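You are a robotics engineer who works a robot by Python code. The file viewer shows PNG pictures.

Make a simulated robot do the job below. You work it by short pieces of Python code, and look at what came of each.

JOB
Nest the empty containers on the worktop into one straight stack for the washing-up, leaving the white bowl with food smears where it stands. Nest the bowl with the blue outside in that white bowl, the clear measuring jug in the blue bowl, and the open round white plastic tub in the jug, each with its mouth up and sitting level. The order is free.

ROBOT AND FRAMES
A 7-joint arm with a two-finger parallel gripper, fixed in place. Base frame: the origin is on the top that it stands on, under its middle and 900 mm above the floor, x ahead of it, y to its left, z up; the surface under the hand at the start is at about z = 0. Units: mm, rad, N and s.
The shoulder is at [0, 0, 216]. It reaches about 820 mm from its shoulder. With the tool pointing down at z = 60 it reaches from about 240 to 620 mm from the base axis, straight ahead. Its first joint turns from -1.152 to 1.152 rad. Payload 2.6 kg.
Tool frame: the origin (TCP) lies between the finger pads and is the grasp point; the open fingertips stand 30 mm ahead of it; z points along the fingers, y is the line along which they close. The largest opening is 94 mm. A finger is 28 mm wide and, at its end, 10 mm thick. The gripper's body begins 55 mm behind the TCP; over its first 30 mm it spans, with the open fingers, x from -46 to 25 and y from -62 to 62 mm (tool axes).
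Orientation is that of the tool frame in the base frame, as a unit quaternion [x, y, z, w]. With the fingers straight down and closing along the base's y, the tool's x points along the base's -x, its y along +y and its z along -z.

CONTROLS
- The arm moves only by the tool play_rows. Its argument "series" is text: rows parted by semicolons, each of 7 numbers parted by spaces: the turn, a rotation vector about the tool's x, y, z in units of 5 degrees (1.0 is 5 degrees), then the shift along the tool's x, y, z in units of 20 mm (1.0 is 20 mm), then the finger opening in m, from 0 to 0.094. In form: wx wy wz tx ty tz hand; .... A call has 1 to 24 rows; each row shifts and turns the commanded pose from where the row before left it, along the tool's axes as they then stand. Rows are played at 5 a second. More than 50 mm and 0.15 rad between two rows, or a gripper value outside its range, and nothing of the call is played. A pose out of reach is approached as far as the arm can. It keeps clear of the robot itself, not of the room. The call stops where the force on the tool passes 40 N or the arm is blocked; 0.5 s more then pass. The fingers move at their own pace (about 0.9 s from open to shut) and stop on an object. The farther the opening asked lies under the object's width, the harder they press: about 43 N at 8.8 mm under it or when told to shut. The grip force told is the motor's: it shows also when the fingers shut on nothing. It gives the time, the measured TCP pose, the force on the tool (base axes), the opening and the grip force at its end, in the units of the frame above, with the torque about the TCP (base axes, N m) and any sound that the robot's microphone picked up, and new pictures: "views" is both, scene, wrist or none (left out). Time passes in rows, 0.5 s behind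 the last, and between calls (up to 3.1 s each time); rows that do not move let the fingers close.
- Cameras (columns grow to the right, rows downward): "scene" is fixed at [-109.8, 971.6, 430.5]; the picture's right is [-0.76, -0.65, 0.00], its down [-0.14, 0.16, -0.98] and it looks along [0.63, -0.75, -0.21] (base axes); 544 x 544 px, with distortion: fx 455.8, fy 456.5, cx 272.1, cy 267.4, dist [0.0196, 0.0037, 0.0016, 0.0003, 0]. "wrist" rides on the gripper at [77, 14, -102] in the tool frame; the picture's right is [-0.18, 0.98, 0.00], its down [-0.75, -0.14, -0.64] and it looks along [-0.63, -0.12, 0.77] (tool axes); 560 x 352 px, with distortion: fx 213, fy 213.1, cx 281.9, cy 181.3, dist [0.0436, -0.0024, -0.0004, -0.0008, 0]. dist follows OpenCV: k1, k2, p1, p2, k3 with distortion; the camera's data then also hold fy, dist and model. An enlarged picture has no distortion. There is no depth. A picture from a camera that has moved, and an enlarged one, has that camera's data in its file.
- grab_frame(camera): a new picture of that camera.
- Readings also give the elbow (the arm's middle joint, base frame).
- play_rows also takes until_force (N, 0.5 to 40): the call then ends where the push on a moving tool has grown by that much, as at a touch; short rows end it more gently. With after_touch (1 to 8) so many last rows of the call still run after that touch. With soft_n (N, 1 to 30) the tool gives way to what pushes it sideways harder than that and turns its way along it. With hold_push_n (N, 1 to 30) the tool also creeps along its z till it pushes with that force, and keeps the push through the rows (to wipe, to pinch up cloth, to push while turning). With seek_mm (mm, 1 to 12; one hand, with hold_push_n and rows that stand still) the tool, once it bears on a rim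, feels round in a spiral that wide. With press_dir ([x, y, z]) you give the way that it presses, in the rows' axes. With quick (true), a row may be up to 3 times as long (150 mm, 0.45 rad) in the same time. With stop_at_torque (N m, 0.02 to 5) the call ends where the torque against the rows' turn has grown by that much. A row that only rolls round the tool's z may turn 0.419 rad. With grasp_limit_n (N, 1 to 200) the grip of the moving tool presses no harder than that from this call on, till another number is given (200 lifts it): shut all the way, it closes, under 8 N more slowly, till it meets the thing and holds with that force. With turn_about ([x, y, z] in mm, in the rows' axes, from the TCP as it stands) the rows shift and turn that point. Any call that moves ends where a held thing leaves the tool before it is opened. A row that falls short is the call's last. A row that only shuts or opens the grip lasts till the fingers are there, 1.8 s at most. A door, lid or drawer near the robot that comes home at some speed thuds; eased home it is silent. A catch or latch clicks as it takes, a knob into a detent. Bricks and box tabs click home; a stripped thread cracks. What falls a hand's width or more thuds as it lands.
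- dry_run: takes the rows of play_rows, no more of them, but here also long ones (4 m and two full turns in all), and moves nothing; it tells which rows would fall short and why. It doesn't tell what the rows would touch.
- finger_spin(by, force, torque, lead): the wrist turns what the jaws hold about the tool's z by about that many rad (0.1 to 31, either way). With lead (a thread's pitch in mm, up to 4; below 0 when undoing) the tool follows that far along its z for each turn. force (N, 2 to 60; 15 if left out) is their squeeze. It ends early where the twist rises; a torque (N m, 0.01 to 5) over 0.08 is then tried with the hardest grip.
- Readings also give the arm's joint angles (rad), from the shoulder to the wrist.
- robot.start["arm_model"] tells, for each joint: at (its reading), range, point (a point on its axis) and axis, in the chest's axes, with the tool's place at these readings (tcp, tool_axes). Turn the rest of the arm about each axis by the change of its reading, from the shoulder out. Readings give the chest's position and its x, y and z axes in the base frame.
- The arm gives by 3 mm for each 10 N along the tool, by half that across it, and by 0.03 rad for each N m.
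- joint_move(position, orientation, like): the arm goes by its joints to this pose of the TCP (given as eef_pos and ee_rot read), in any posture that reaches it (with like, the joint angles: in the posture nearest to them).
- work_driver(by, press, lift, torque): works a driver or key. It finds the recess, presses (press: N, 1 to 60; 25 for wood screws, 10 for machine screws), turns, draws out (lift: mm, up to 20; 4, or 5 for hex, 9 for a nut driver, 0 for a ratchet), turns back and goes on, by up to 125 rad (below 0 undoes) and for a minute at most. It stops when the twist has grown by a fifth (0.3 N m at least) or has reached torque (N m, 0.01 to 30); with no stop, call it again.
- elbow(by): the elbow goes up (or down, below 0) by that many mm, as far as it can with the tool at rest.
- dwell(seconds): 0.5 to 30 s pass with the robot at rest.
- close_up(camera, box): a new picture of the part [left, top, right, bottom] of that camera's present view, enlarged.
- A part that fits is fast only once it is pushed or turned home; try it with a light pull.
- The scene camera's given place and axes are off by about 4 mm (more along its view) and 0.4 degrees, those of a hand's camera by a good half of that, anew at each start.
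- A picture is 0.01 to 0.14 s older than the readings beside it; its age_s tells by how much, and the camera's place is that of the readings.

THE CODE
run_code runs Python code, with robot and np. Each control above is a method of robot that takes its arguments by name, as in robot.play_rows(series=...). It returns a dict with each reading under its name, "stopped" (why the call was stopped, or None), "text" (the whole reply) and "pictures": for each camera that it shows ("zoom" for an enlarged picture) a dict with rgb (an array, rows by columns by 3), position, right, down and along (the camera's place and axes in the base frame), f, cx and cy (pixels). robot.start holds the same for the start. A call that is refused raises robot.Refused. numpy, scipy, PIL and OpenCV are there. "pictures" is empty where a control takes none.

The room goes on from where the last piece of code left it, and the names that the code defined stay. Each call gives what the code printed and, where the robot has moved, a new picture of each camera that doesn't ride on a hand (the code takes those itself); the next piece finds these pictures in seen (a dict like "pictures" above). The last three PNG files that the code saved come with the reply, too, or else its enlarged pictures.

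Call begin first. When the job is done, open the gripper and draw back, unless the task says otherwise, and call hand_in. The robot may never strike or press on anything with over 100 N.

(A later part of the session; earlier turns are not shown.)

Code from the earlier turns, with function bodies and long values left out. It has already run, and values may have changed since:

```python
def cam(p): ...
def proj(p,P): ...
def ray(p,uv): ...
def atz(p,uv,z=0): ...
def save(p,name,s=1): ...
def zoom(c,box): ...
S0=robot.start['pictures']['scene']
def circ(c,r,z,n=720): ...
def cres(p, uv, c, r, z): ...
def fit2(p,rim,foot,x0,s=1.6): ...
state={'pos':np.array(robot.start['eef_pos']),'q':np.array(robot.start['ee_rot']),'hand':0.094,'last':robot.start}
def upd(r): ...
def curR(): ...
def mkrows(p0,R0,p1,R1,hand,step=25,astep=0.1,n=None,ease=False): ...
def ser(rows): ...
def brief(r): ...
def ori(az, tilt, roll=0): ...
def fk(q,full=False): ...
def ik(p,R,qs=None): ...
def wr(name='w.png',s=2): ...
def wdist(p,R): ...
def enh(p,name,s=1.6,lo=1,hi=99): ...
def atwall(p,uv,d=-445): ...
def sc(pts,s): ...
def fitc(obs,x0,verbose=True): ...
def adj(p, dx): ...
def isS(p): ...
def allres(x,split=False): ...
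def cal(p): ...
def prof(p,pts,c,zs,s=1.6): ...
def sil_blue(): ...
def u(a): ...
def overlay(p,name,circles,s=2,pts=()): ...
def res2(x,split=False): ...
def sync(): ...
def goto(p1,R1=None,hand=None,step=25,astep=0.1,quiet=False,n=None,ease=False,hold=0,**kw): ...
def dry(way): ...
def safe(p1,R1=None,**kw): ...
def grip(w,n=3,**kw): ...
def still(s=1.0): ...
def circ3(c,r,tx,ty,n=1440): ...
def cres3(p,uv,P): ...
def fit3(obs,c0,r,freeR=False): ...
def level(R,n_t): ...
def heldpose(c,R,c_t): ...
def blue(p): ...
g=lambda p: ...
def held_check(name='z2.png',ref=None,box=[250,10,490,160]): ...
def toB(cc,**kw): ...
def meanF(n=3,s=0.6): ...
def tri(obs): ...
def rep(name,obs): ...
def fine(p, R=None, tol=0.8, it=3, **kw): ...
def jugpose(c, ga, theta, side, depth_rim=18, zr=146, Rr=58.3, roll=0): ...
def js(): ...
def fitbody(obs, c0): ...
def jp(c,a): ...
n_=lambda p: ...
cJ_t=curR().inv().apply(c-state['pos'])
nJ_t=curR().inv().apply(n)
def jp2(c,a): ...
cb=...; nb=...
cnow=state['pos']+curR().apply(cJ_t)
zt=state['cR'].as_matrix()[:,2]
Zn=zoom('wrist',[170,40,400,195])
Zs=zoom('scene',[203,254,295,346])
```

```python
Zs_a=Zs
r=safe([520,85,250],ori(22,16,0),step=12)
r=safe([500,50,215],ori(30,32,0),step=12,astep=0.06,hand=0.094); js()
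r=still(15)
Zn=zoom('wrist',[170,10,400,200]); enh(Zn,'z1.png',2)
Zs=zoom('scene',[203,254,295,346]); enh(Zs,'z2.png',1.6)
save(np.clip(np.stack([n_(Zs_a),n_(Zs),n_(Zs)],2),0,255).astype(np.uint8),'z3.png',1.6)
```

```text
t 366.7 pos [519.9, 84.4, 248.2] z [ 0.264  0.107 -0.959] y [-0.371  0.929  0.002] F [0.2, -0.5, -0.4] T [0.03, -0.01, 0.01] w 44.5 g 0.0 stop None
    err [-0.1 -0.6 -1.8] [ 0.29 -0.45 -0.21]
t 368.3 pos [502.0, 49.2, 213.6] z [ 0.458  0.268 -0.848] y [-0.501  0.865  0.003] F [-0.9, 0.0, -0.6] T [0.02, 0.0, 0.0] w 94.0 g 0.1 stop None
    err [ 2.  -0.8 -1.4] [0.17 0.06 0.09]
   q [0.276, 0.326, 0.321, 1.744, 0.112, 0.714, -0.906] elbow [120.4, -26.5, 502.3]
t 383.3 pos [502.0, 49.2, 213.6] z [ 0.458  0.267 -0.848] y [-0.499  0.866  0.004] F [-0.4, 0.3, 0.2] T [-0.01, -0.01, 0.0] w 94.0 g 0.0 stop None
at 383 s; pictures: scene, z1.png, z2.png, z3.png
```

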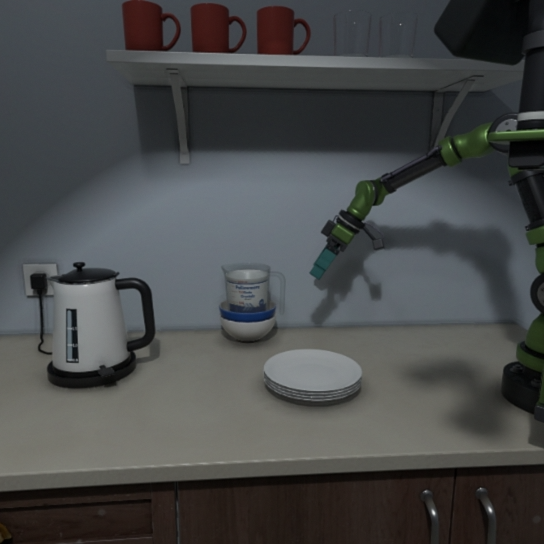

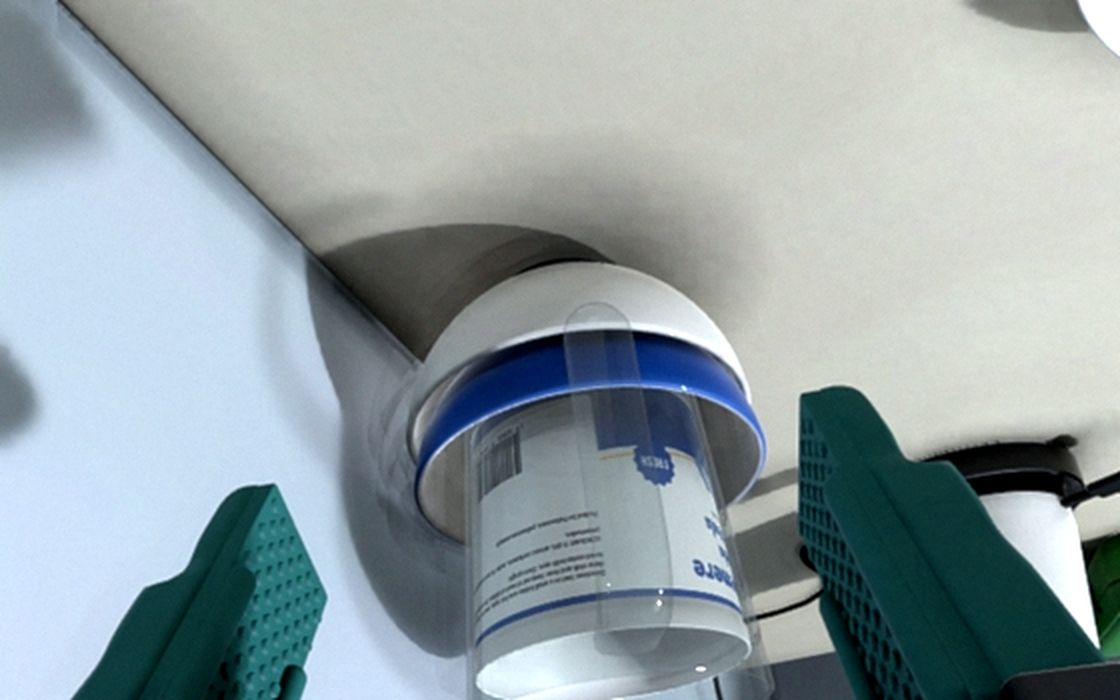

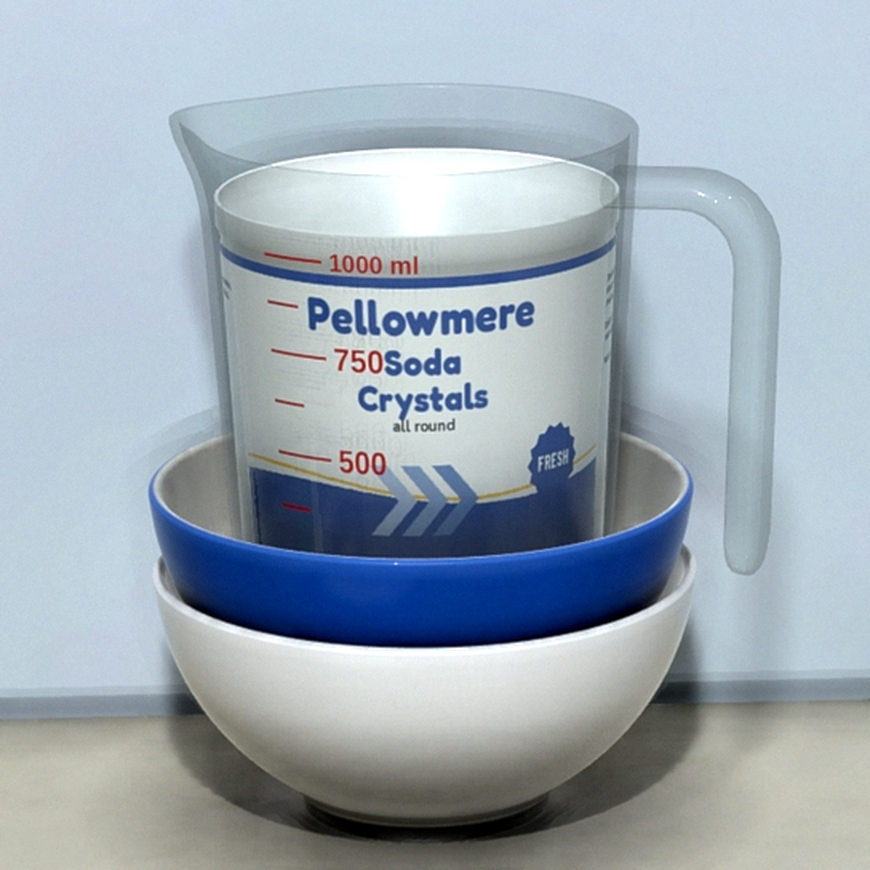

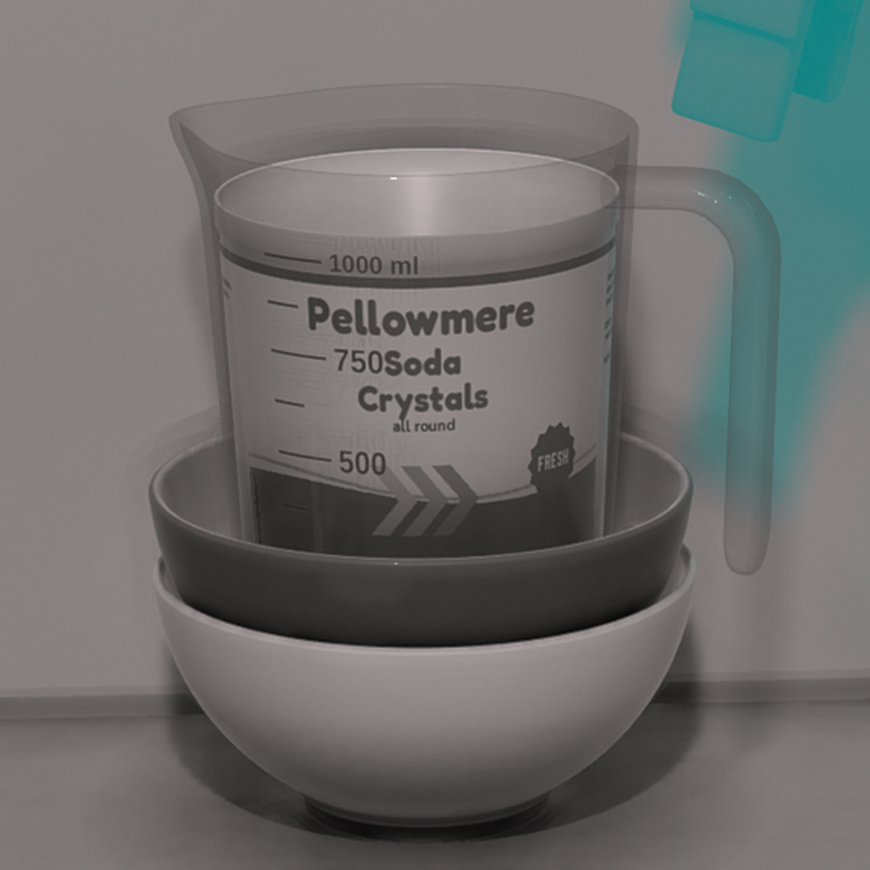

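```python
print('blue'); fit3([(Zs,sc([(153,490),(175,460),(220,439),(625,436),(670,459),(688,485),(660,517),(590,541),(500,554),(420,557),(330,554),(240,541),(180,519)],1.6)),
            (Zn,sc([(419,495),(440,450),(500,409),(600,384),(684,389),(740,414),(764,450),(750,485)],2))],[666,145,91.6],72.8)
print('tub'); fit3([(Zs,sc([(215,197),(260,169),(340,153),(430,148),(520,153),(590,168),(620,191),(580,217),(500,232),(410,236),(320,233),(245,217)],1.6)),
            (Zn,sc([(476,682),(510,657),(580,634),(660,623),(720,628),(750,647),(701,669)],2))],[666,145,172],54.8)
print('jug'); fit3([(Zs,sc([(433,83),(340,88),(540,89),(600,100),(637,124),(590,152),(500,169),(400,174),(320,170)],1.6))],[667,145,191],59)
r=safe([400,120,300],ori(15,10,0),step=15,astep=0.06)
r=safe([320,160,360],ori(20,0,0),step=15,astep=0.06); js()
r=still(2)
S1=robot.grab_frame(camera='scene')['pictures']['scene']
save(np.clip(np.stack([n_(S0),n_(S1),n_(S1)],2),0,255).astype(np.uint8),'z3.png',1.8)
Zf=zoom('scene',[203,254,295,346]); save(Zf,'z2.png',1.6)
```

```text
blue
centre [666.7 147.8  91.8] R 72.8 normal [ 0.004 -0.01   1.   ] tilt 0.64 rms 0.54
tub
centre [667.4 147.  173.5] R 54.8 normal [0.016 0.011 1.   ] tilt 1.08 rms 1.09
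jug
centre [668.5 145.2 190.8] R 59.0 normal [0.007 0.006 1.   ] tilt 0.55 rms 0.1
t 385.8 pos [397.7, 119.8, 300.5] z [ 0.175  0.047 -0.984] y [-0.261  0.965  0.   ] F [-0.1, -0.4, 0.7] T [-0.02, 0.04, -0.01] w 94.0 g 0.2 stop None
    err [-2.3 -0.2  0.5] [ 0.12 -0.41  0.12]
t 387.8 pos [319.1, 159.4, 359.8] z [ 0.  0. -1.] y [-0.337  0.941  0.   ] F [0.6, 0.4, -0.5] T [0.01, 0.01, 0.01] w 94.0 g 0.0 stop None
    err [-0.9 -0.6 -0.2] [ 0.   0.  -0.3]
   q [-0.152, 0.066, 0.33, 1.484, -0.654, 1.943, -0.496] elbow [46.2, 16.4, 523.8]
t 389.8 pos [319.0, 159.5, 359.5] z [ 0.  0. -1.] y [-0.337  0.941  0.   ] F [-0.7, 0.3, 0.2] T [0.0, 0.02, 0.0] w 94.0 g 0.0 stop None
at 390 s; pictures: scene, z3.png, z2.png
```

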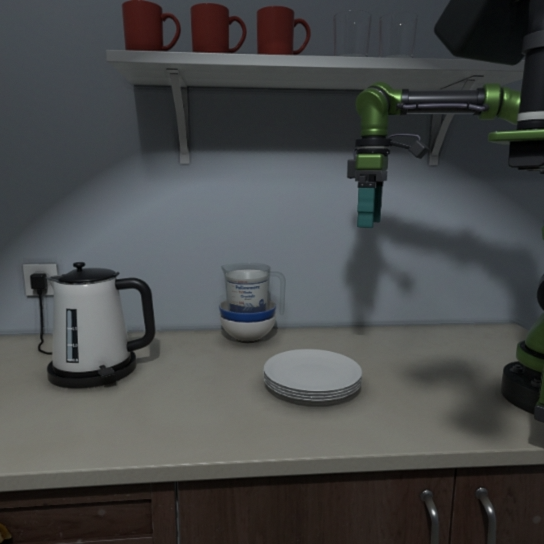

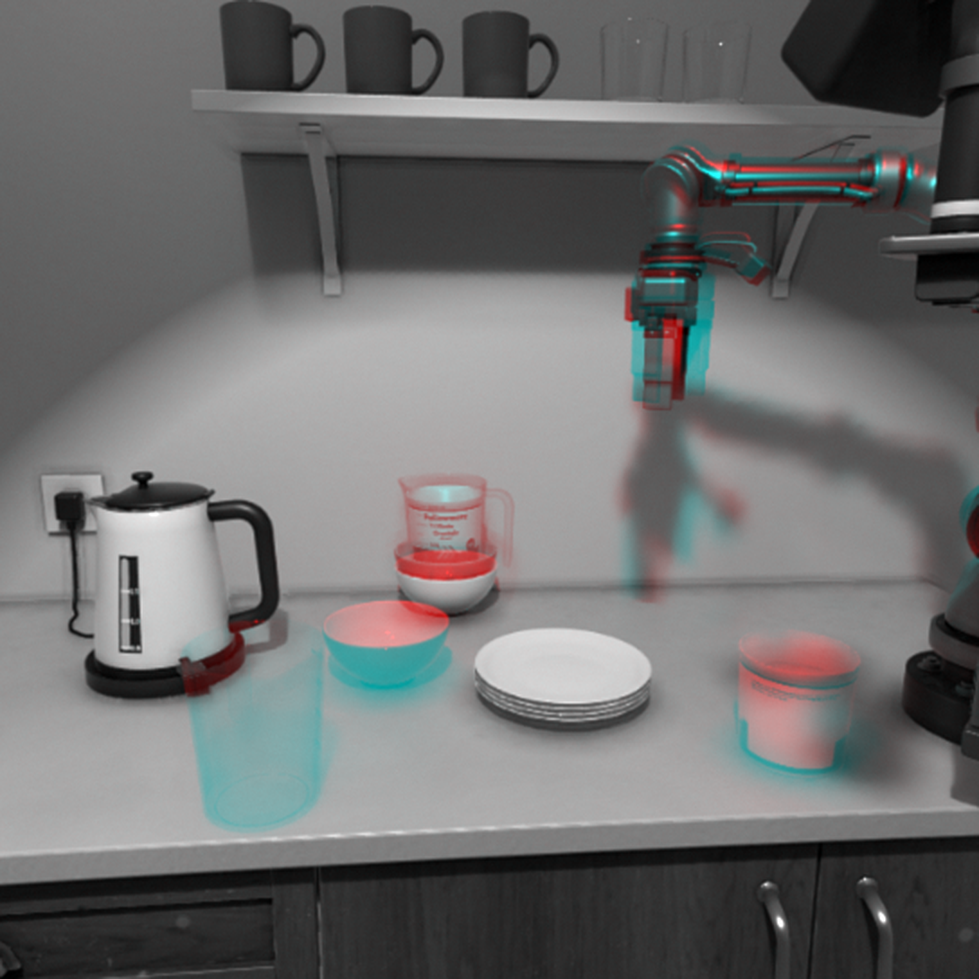

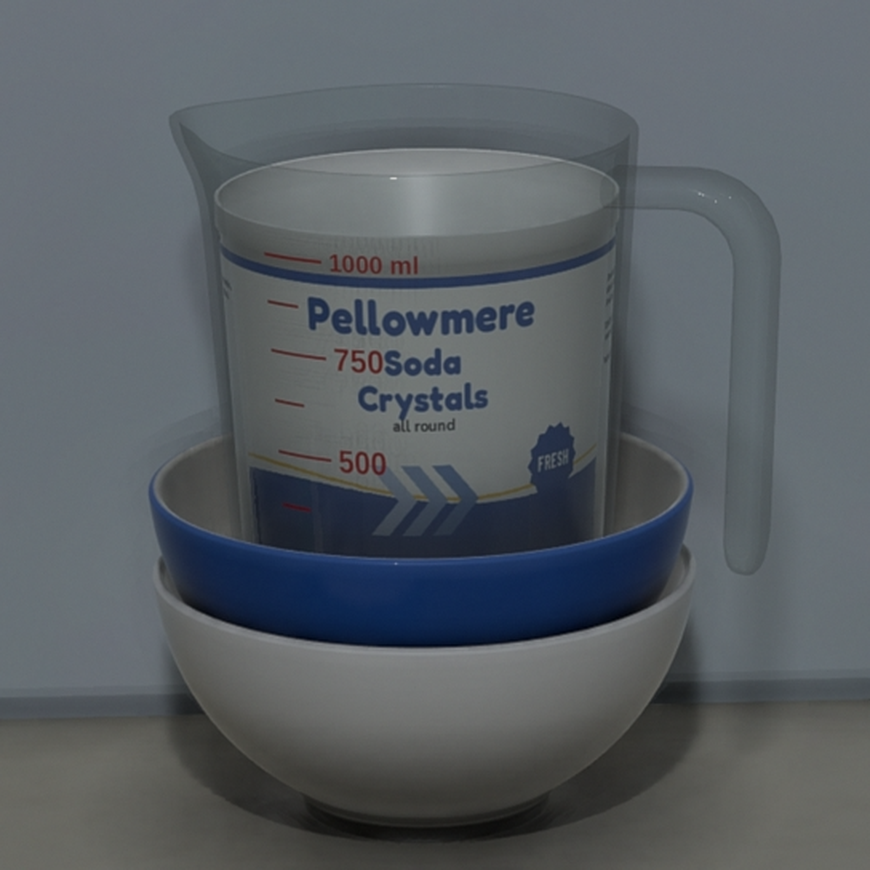

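Request:
hand_in()

```text
Handed in.
```

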